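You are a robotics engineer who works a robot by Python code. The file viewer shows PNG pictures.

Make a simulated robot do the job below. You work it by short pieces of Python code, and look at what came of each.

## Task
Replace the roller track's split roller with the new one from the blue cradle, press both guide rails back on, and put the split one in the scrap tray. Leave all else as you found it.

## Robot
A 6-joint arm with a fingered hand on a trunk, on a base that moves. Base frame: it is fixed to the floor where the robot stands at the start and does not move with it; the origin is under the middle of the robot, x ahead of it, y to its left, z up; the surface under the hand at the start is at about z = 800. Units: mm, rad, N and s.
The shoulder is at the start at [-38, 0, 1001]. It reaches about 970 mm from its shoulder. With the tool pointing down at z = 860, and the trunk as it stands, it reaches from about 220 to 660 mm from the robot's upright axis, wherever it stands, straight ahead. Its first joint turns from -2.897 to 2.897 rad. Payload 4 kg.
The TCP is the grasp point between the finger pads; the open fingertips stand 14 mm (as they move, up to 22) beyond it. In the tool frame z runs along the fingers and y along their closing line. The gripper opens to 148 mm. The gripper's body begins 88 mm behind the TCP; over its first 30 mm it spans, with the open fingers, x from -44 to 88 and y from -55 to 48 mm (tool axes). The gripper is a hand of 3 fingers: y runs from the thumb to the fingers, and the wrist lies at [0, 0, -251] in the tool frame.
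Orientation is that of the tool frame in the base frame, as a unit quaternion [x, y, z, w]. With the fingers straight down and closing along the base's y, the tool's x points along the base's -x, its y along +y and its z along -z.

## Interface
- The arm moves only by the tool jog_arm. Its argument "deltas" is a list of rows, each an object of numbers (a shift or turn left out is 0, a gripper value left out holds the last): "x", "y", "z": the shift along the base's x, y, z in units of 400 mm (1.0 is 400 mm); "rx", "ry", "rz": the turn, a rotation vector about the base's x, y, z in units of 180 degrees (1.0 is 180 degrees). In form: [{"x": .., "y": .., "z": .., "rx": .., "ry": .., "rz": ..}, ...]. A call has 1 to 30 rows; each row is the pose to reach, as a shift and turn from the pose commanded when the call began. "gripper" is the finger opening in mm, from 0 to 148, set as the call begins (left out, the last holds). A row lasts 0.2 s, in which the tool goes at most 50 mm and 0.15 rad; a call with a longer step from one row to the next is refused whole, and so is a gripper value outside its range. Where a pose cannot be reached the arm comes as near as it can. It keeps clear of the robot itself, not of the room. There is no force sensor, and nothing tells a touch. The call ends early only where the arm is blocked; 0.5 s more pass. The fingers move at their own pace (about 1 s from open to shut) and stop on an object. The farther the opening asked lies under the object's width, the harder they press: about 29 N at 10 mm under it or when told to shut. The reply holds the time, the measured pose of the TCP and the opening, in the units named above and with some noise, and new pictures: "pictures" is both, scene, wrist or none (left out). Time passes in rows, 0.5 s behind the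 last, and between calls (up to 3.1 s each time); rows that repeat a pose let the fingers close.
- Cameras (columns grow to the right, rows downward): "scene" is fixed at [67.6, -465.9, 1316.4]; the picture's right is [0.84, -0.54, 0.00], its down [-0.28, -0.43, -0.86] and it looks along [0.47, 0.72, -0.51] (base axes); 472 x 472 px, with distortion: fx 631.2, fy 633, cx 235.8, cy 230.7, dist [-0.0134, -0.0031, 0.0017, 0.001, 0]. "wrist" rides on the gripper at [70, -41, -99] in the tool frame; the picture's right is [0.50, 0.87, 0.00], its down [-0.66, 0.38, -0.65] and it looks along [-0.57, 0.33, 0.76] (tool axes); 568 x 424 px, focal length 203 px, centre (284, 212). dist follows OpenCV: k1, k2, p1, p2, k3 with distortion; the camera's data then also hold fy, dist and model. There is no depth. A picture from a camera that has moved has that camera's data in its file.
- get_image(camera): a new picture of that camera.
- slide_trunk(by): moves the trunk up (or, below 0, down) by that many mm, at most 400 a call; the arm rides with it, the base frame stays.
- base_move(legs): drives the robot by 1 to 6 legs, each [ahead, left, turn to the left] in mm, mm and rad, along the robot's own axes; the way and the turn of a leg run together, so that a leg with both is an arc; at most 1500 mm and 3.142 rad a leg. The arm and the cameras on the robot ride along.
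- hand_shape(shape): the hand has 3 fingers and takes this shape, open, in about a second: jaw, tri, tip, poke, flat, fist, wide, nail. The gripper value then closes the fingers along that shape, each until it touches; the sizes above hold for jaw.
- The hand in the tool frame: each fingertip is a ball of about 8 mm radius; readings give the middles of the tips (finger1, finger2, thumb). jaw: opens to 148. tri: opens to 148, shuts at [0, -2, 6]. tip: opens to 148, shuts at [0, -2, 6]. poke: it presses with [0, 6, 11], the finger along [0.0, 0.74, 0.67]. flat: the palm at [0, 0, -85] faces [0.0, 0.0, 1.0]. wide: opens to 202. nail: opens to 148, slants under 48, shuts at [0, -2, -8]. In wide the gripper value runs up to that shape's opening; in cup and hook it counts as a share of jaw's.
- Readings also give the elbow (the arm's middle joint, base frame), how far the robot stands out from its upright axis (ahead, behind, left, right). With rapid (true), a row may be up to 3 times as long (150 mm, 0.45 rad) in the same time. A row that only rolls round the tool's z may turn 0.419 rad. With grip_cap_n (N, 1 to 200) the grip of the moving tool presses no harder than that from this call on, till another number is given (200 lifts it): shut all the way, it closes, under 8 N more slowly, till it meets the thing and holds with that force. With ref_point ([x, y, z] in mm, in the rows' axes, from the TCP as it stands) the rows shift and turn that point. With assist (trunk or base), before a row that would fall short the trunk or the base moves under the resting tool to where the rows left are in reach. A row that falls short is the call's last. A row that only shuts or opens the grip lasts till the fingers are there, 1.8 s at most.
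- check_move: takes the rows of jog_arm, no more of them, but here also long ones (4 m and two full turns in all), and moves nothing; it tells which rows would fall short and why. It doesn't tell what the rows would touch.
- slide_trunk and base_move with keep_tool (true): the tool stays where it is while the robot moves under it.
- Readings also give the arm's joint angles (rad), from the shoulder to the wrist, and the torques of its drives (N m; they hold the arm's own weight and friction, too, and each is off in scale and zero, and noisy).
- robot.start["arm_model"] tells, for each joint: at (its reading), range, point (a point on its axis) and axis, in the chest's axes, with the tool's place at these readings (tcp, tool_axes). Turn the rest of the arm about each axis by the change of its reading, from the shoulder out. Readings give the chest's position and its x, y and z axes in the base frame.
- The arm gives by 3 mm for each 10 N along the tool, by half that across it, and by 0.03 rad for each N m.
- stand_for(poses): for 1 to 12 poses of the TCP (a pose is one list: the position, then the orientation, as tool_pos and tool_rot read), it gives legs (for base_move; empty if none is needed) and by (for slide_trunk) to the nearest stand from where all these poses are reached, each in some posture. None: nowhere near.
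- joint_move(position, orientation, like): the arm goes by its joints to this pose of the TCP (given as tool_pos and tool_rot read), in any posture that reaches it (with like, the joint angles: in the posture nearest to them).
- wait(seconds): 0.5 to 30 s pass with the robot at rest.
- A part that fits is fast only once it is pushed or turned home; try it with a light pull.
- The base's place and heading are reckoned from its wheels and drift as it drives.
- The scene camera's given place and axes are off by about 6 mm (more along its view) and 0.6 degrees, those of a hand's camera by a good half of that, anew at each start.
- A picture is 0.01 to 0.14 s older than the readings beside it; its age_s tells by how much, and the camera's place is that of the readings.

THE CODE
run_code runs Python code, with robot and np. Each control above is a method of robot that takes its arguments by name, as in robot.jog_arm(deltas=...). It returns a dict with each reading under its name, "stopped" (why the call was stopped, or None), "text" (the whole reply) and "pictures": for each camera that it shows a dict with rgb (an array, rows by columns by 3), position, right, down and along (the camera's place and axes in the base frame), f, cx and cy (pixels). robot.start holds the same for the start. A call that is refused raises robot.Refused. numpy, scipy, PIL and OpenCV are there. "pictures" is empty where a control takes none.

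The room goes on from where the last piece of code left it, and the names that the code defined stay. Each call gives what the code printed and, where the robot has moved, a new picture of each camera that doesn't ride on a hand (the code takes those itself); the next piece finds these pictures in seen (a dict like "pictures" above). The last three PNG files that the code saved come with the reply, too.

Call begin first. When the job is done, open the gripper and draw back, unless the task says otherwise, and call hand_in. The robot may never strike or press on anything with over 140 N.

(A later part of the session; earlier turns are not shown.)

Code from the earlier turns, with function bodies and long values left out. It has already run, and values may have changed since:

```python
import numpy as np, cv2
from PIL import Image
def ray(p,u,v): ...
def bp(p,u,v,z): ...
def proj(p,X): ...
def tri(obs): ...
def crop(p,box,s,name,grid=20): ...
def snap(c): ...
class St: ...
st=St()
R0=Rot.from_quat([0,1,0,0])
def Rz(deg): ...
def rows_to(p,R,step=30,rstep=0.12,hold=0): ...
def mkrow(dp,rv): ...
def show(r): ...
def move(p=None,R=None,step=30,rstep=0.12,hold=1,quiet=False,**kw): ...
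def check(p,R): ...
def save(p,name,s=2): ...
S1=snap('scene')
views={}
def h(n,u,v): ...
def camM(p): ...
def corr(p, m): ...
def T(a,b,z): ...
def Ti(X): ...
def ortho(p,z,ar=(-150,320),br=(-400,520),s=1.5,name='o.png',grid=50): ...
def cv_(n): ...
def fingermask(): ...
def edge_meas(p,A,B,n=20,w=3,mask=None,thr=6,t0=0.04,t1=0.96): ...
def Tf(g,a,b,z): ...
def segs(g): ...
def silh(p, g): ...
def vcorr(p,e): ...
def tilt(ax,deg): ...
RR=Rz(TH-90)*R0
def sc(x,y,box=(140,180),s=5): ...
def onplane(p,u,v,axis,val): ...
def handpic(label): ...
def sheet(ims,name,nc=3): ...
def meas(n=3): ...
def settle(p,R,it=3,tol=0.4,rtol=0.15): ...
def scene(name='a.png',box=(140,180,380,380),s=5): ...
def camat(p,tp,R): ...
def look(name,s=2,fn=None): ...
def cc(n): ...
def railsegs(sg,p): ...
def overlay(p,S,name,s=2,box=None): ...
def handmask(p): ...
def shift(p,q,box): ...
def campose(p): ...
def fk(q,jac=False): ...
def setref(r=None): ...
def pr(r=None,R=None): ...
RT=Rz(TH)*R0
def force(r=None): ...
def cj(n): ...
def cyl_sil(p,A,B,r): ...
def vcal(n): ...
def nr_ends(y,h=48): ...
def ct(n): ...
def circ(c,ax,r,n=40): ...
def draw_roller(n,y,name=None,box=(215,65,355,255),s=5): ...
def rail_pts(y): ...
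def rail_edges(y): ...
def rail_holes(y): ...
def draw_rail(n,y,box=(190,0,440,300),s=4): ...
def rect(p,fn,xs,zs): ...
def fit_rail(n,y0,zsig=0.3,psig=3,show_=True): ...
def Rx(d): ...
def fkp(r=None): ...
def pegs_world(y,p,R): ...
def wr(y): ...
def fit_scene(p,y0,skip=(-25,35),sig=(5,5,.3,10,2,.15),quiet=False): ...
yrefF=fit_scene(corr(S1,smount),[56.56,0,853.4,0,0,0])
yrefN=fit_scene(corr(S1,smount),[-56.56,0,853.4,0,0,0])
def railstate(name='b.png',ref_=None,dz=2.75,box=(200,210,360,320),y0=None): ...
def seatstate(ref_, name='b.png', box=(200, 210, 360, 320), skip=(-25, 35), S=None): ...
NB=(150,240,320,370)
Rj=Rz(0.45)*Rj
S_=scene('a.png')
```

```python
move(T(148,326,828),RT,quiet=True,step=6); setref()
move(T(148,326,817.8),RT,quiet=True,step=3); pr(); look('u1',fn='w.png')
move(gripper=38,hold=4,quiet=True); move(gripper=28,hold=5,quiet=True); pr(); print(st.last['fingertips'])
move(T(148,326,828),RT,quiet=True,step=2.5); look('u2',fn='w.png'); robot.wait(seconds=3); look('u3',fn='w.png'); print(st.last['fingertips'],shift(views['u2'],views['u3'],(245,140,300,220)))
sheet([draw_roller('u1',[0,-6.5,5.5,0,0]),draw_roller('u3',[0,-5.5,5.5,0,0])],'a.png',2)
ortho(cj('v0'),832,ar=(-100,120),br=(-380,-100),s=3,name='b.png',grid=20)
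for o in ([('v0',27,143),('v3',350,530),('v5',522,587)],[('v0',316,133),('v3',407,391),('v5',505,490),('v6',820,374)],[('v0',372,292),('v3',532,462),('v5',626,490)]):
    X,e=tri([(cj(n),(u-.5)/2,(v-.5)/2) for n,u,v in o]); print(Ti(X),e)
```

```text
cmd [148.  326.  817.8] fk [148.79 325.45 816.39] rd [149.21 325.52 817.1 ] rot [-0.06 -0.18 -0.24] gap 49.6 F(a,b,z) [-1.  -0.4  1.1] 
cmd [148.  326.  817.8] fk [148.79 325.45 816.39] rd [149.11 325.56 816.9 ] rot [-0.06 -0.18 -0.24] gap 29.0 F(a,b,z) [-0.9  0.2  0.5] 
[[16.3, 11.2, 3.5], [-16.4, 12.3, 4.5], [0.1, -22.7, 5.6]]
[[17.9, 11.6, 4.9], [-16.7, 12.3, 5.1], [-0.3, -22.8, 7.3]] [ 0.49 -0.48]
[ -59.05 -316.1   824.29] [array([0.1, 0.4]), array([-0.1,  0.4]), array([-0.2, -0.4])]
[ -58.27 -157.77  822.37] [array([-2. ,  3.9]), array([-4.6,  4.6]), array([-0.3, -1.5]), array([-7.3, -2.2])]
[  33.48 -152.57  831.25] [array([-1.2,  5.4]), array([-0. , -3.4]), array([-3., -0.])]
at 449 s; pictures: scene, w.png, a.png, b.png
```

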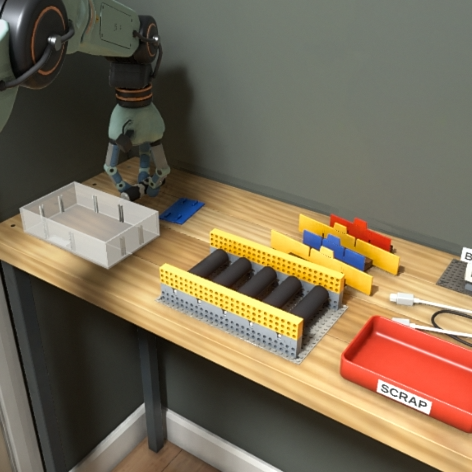

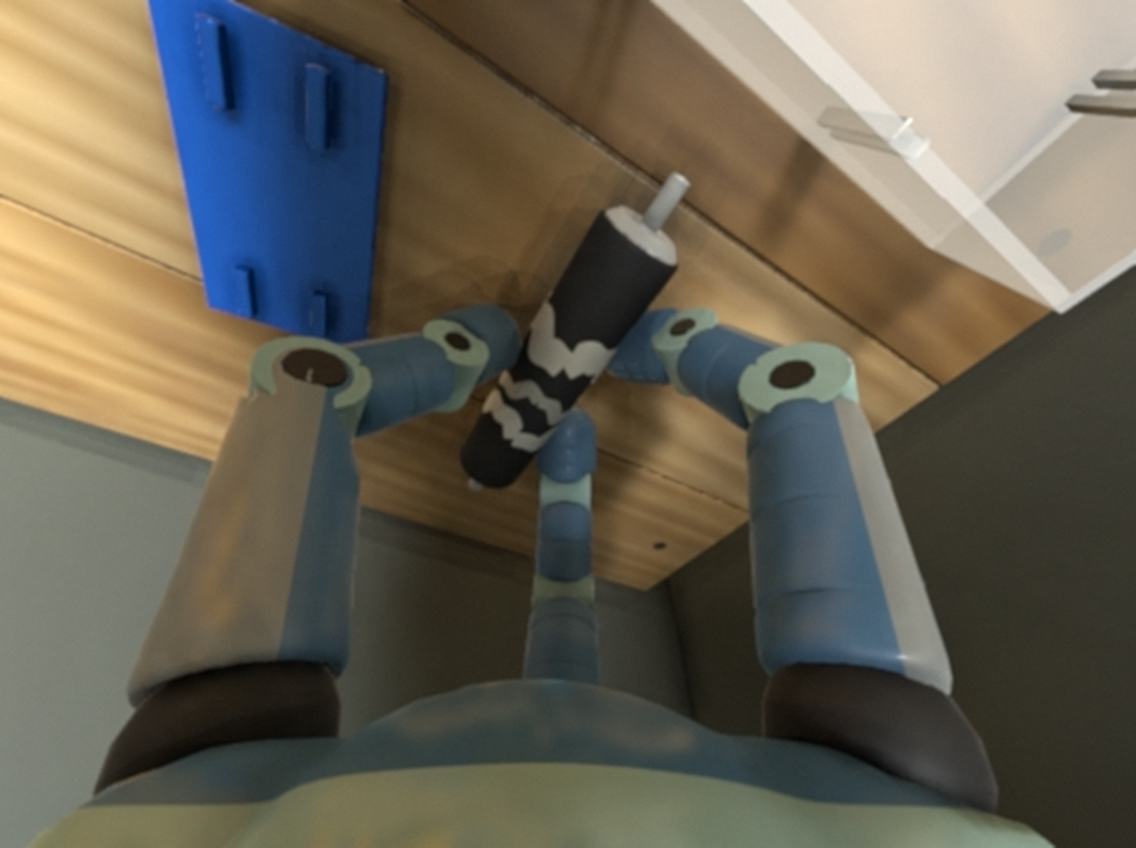

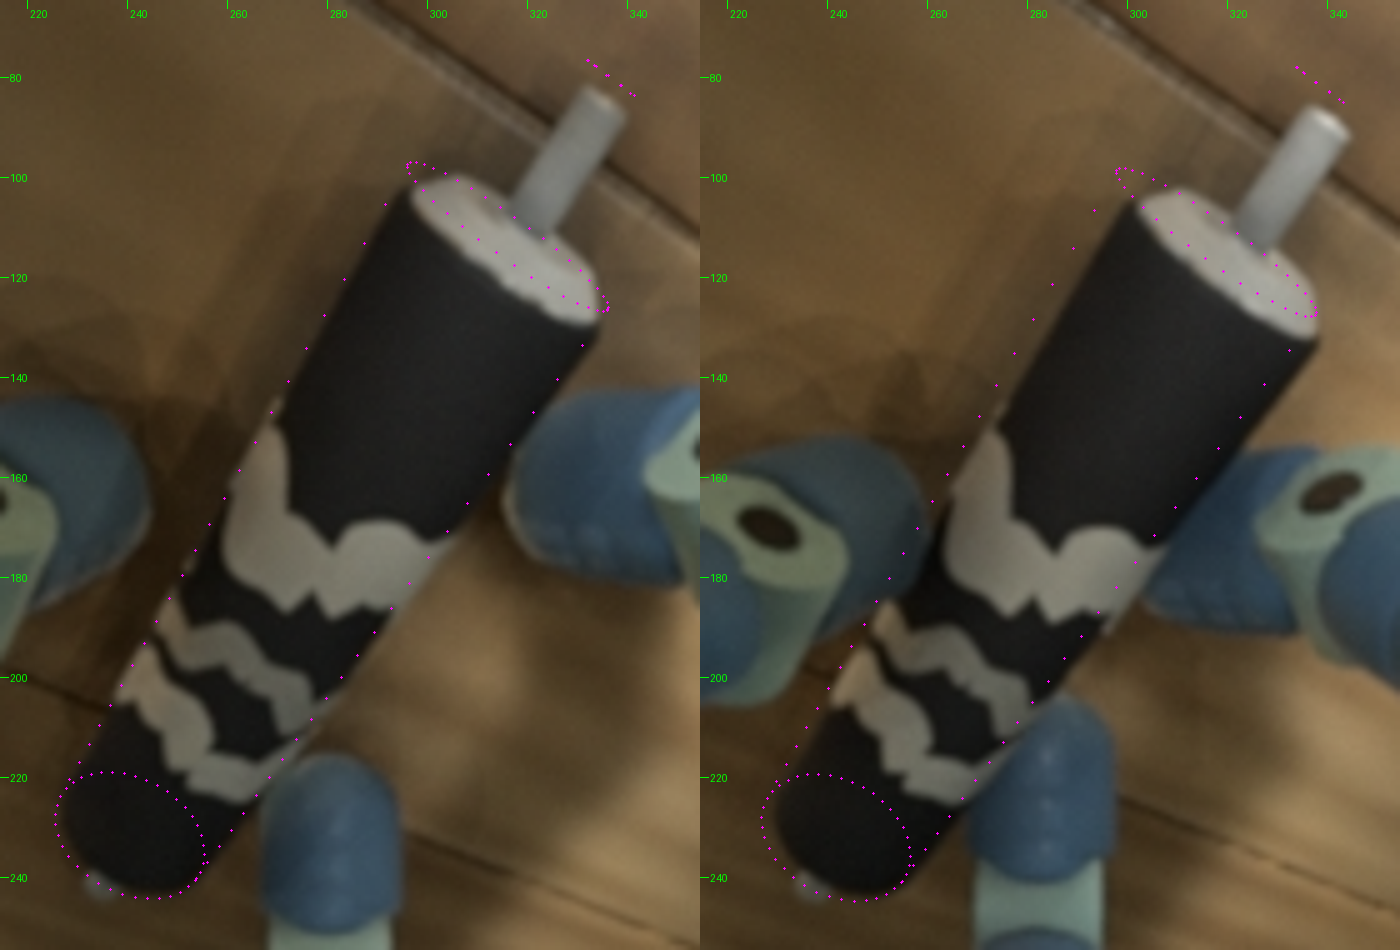

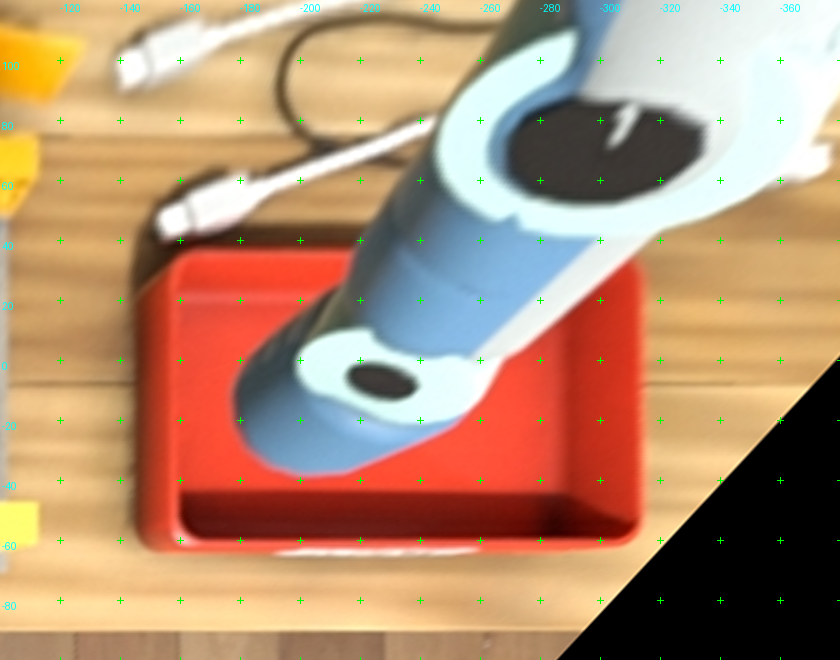

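```python
move(T(148,326,900),RT,quiet=True,step=10); look('u4',fn='w.png'); print(st.last['fingertips'],shift(views['u3'],views['u4'],(255,150,300,215)))
move(T(130,180,910),RT,quiet=True,step=20,hold=0)
move(T(-3,-238,905),RR,quiet=True,step=22,rstep=0.08); pr()
move(T(-3,-238,860),RR,quiet=True,step=10); pr(); look('u5'); print(st.last['fingertips'])
ortho(cj('u5'),828,ar=(-100,120),br=(-380,-100),s=3,name='b.png',grid=20)
Sn=scene('a.png',box=(312,270,472,450),s=5)
```

```text
[[17.9, 11.6, 4.9], [-16.7, 12.3, 5.1], [-0.3, -22.8, 7.3]] [-0.11 -0.01]
cmd [  -3. -238.  905.] fk [  -1.79 -236.62  905.41] rd [  -0.87 -236.54  906.1 ] rot [-0.11 -0.07 -0.04] gap 28.0 F(a,b,z) [0.2 7.6 6.7] 
cmd [  -3. -238.  860.] fk [  -3.33 -238.1   860.21] rd [  -2.66 -238.72  860.2 ] rot [-0.13 -0.07  0.01] gap 28.0 F(a,b,z) [1.2 6.8 5.7] 
[[17.9, 11.6, 4.9], [-17.8, 11.8, 5.3], [-0.3, -22.8, 7.3]]
at 460 s; pictures: scene, v_u5.png, b.png, a.png
```

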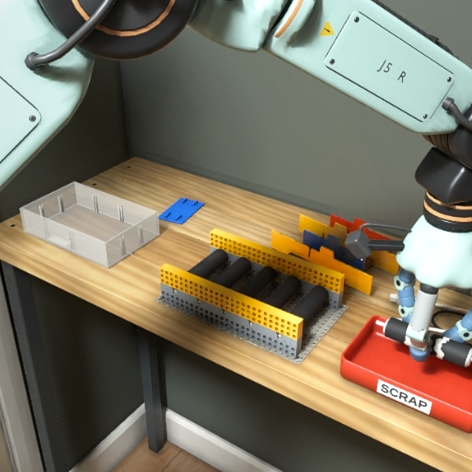

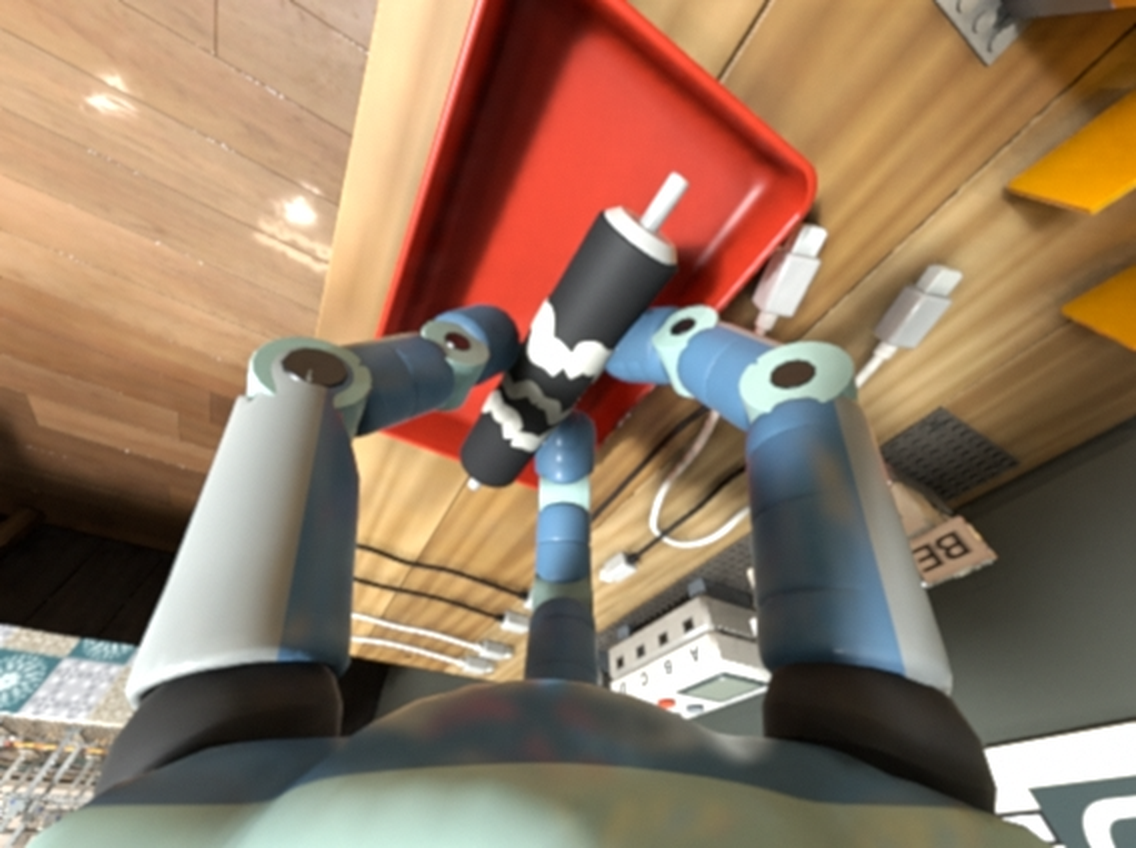

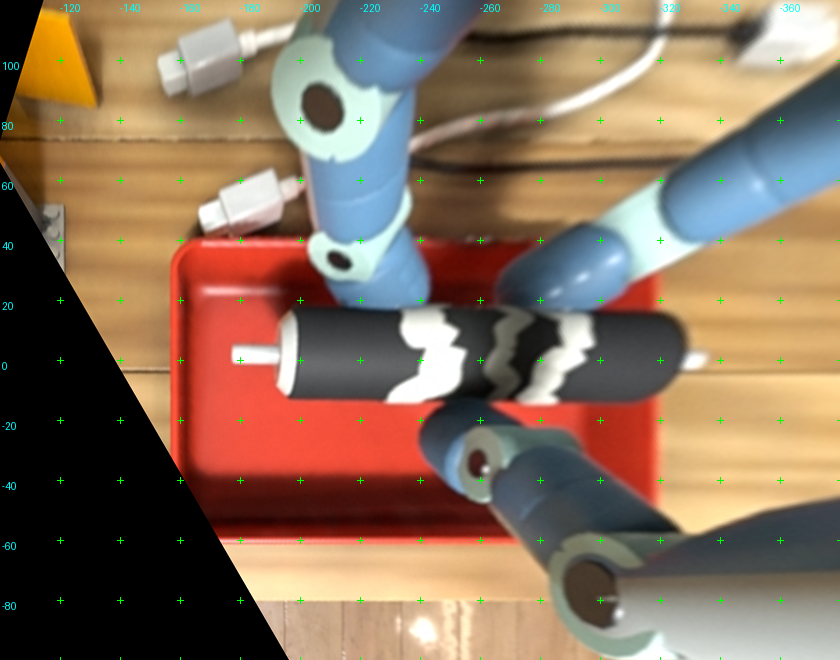

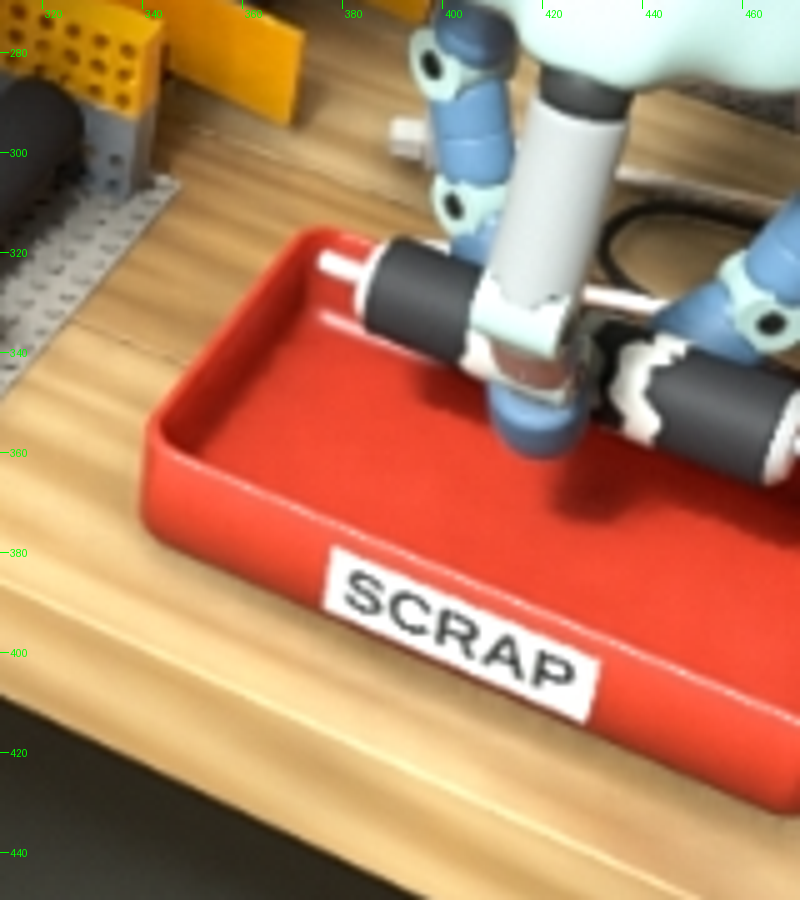

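```python
move(T(-3,-238,832),RR,quiet=True,step=6); setref(); pr()
for z in np.arange(828,815,-1.5):
    move(T(-3,-238,z),quiet=True); pr()
    if force()[2]>2: break
look('u6'); Sn=scene('a.png',box=(312,270,472,450),s=5)
```

```text
cmd [  -3. -238.  832.] fk [  -3.6  -237.86  832.09] rd [  -4.64 -238.53  832.4 ] rot [-0.09 -0.02 -0.03] gap 28.0 F(a,b,z) [ 0.  0. -0.] 
cmd [  -3. -238.  828.] fk [  -2.74 -238.76  827.93] rd [  -2.67 -239.25  828.4 ] rot [-0.11 -0.07  0.07] gap 28.0 F(a,b,z) [0.8 0.2 0.1] 
cmd [  -3.  -238.   826.5] fk [  -3.11 -238.6   826.99] rd [  -4.29 -239.76  827.2 ] rot [-0.15 -0.18 -0.05] gap 28.0 F(a,b,z) [ 0.7 -0.1 -0.3] 
cmd [  -3. -238.  825.] fk [  -2.99 -237.33  823.96] rd [  -3.6  -238.64  824.7 ] rot [-0.08  0.04 -0.01] gap 28.0 F(a,b,z) [0.2 0.4 0.2] 
cmd [  -3.  -238.   823.5] fk [  -2.51 -237.77  822.77] rd [  -1.8  -238.75  824.6 ] rot [-0.11 -0.07 -0.01] gap 28.0 F(a,b,z) [0.6 0.3 0.3] 
cmd [  -3. -238.  822.] fk [  -2.27 -237.99  822.17] rd [  -2.24 -238.24  823.2 ] rot [-0.12 -0.12 -0.01] gap 28.0 F(a,b,z) [ 0.6 -0.1 -0. ] 
cmd [  -3.  -238.   820.5] fk [  -2.29 -237.79  820.95] rd [  -1.92 -239.03  820.7 ] rot [-0.19 -0.05 -0.01] gap 28.0 F(a,b,z) [1.1 0.6 2.1]
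at 465 s; pictures: scene, v_u6.png, a.png
```

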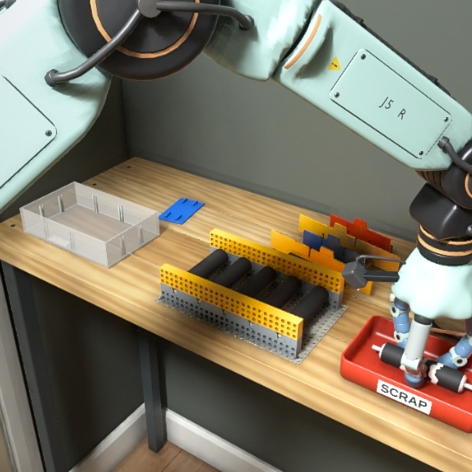

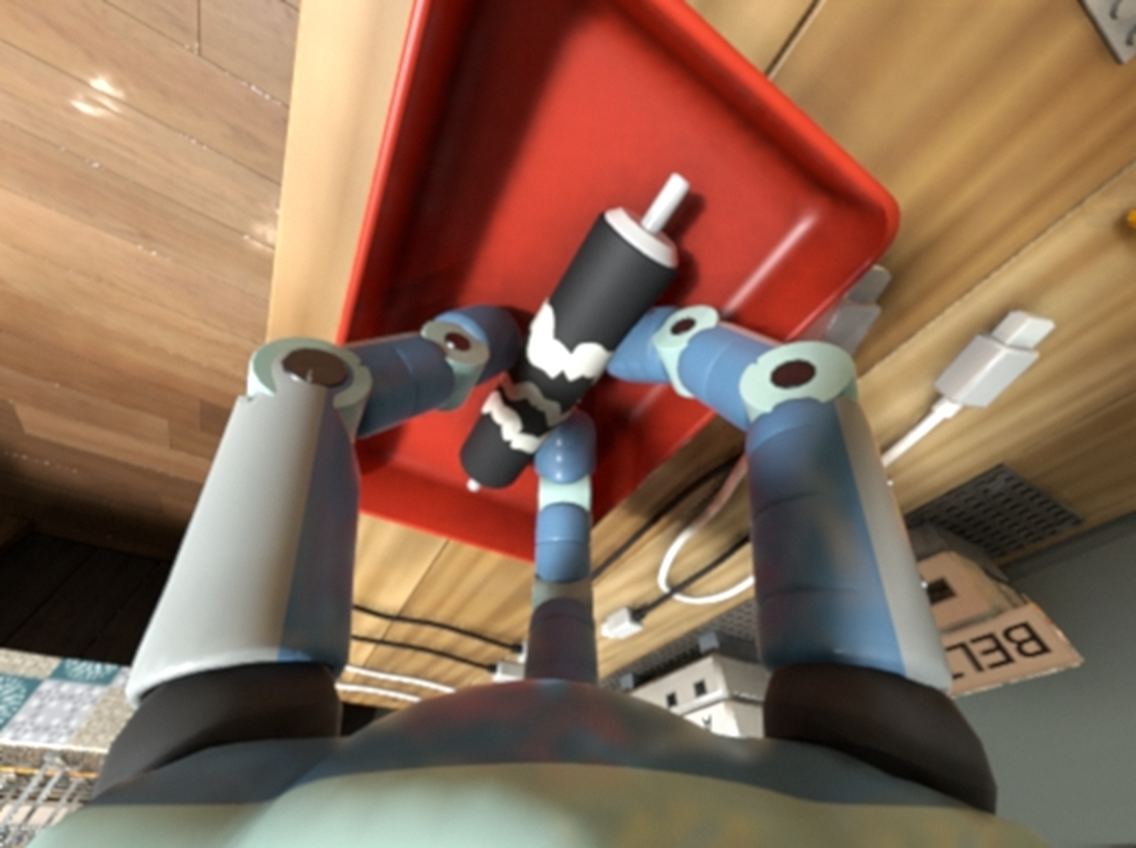

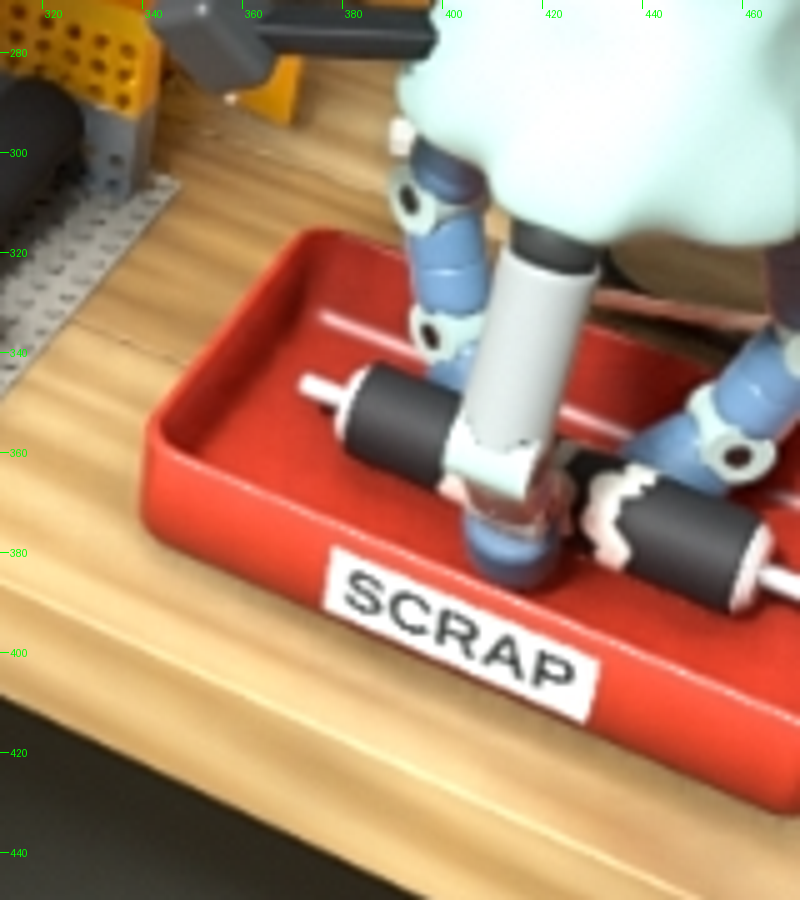

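```python
for gp in (35,40,46): move(gripper=gp,hold=4,quiet=True)
pr(); move(T(-3,-238,850),RR,quiet=True,step=5); move(T(-3,-238,930),RR,quiet=True,step=15)
move([449,-129.4,1000],Rz(-8)*R0,quiet=True,gripper=148); look('e0')
move([450,70,1000],Rz(-8)*R0,quiet=True); robot.wait(seconds=3); look('e1')
S_=scene('a.png'); seatstate(yrefN,S=S_); seatstate(yrefF,S=S_)
A=Image.fromarray(S1['rgb']);B=Image.fromarray(S_['rgb']);D=Image.fromarray(np.clip(np.abs(S1['rgb'].astype(int)-S_['rgb'])*3,0,255).astype(np.uint8))
sheet([A,B,D],'b.png',3); save(views['e0'],'c.png'); save(views['e1'],'d.png')
```

```text
cmd [  -3.  -238.   820.5] fk [  -1.64 -237.77  820.95] rd [  -1.89 -238.71  820.4 ] rot [-0.13 -0.18  0.04] gap 46.6 F(a,b,z) [0.4 0.3 0.2] 
   seat [ 0.   -0.02 -0.04  0.08  0.01 -0.  ]
   seat [ 0.   -0.1  -0.03 -1.29 -0.02 -0.  ]
at 480 s; pictures: scene, b.png, c.png, d.png
```

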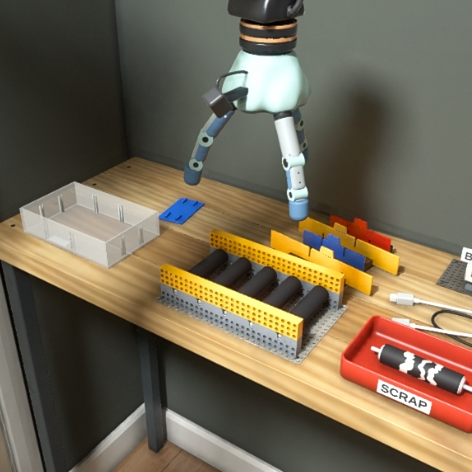

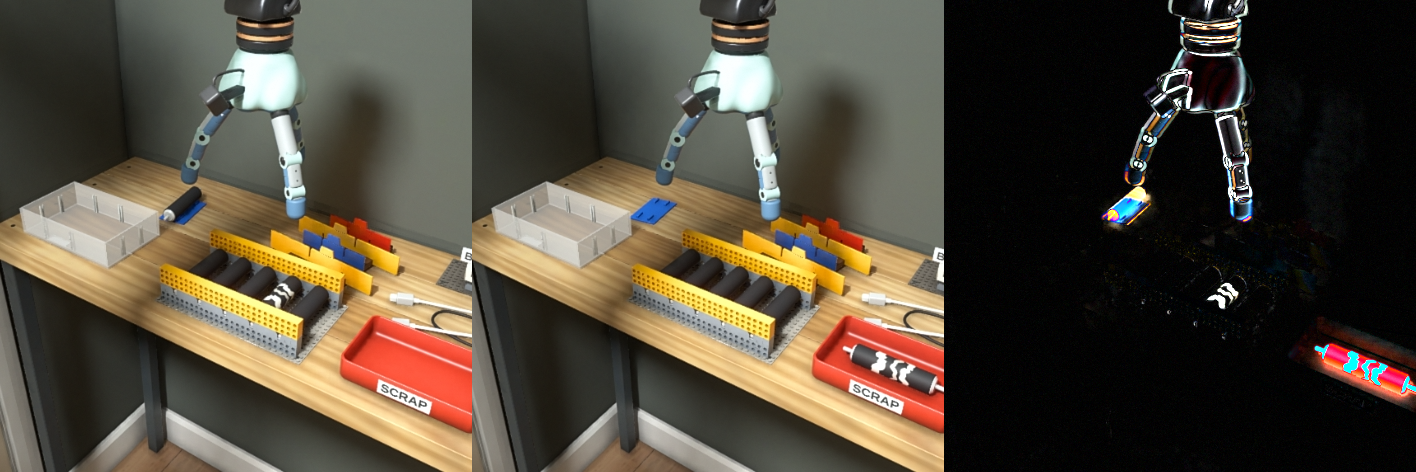

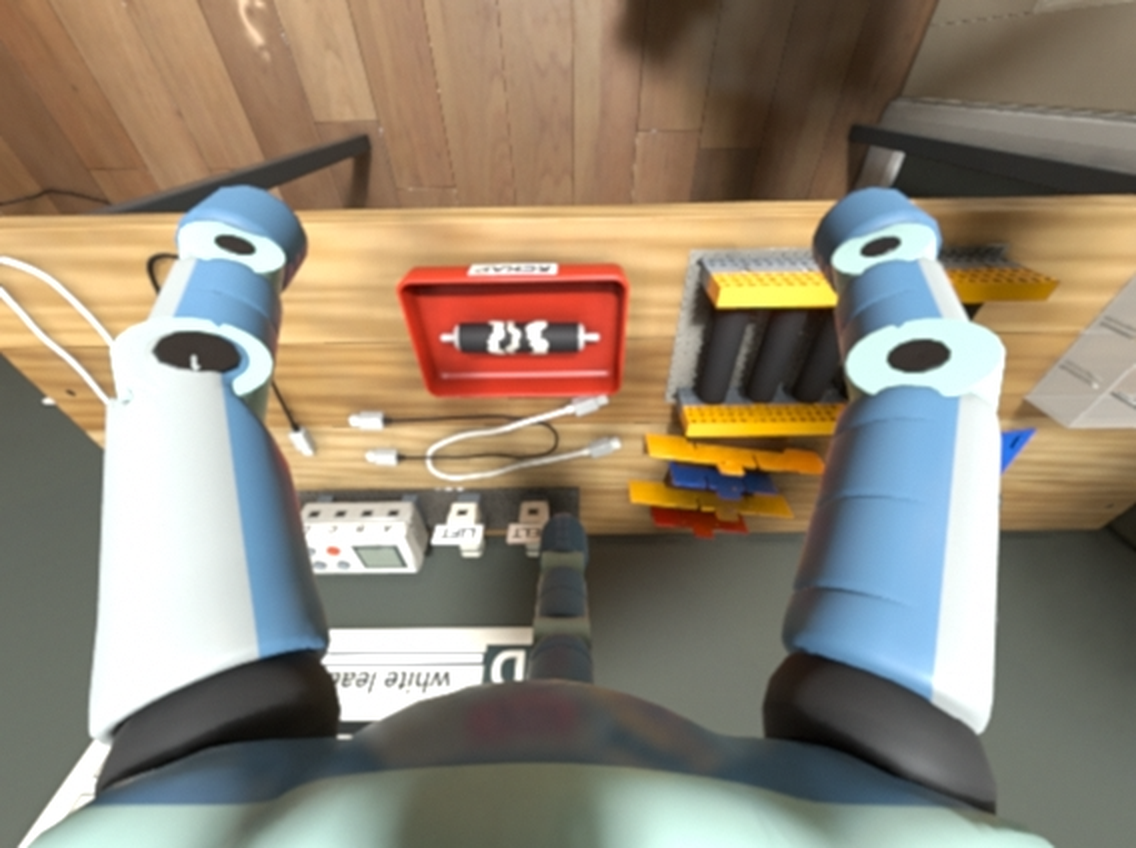

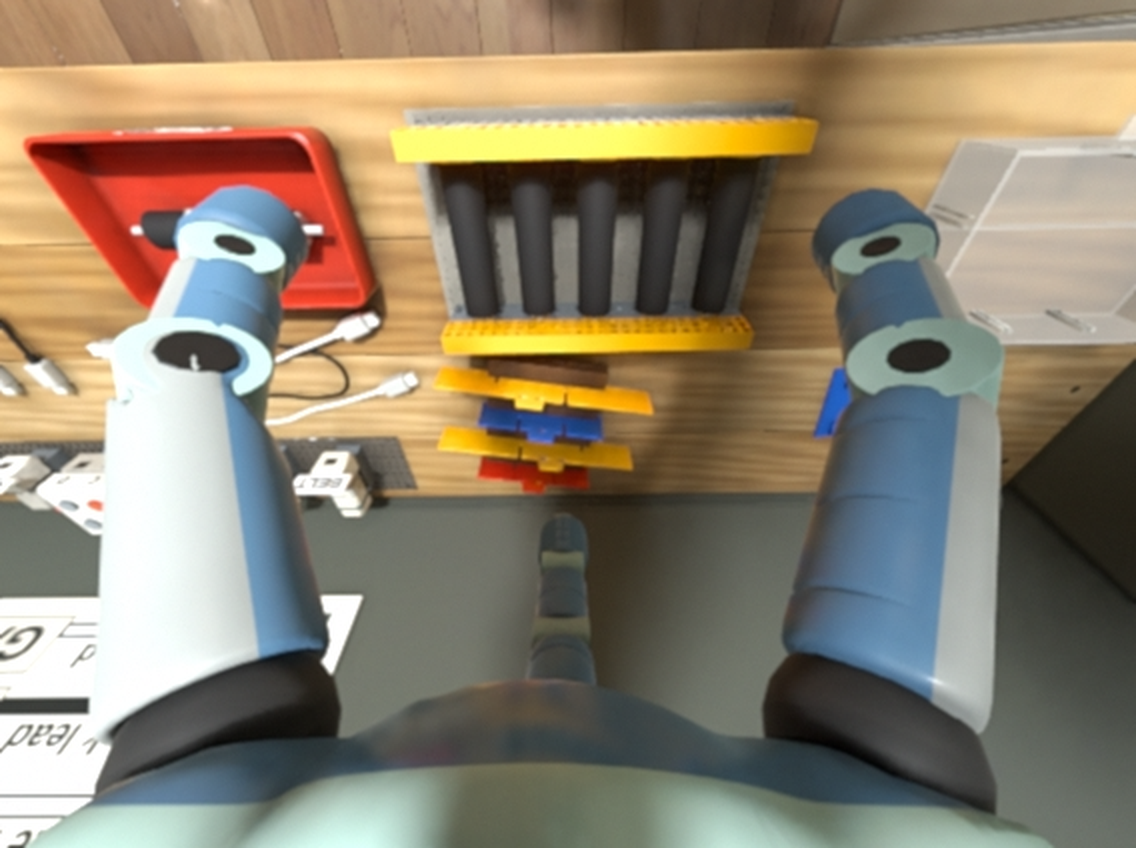

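Request:
hand_in()

```text
Handed in.
```

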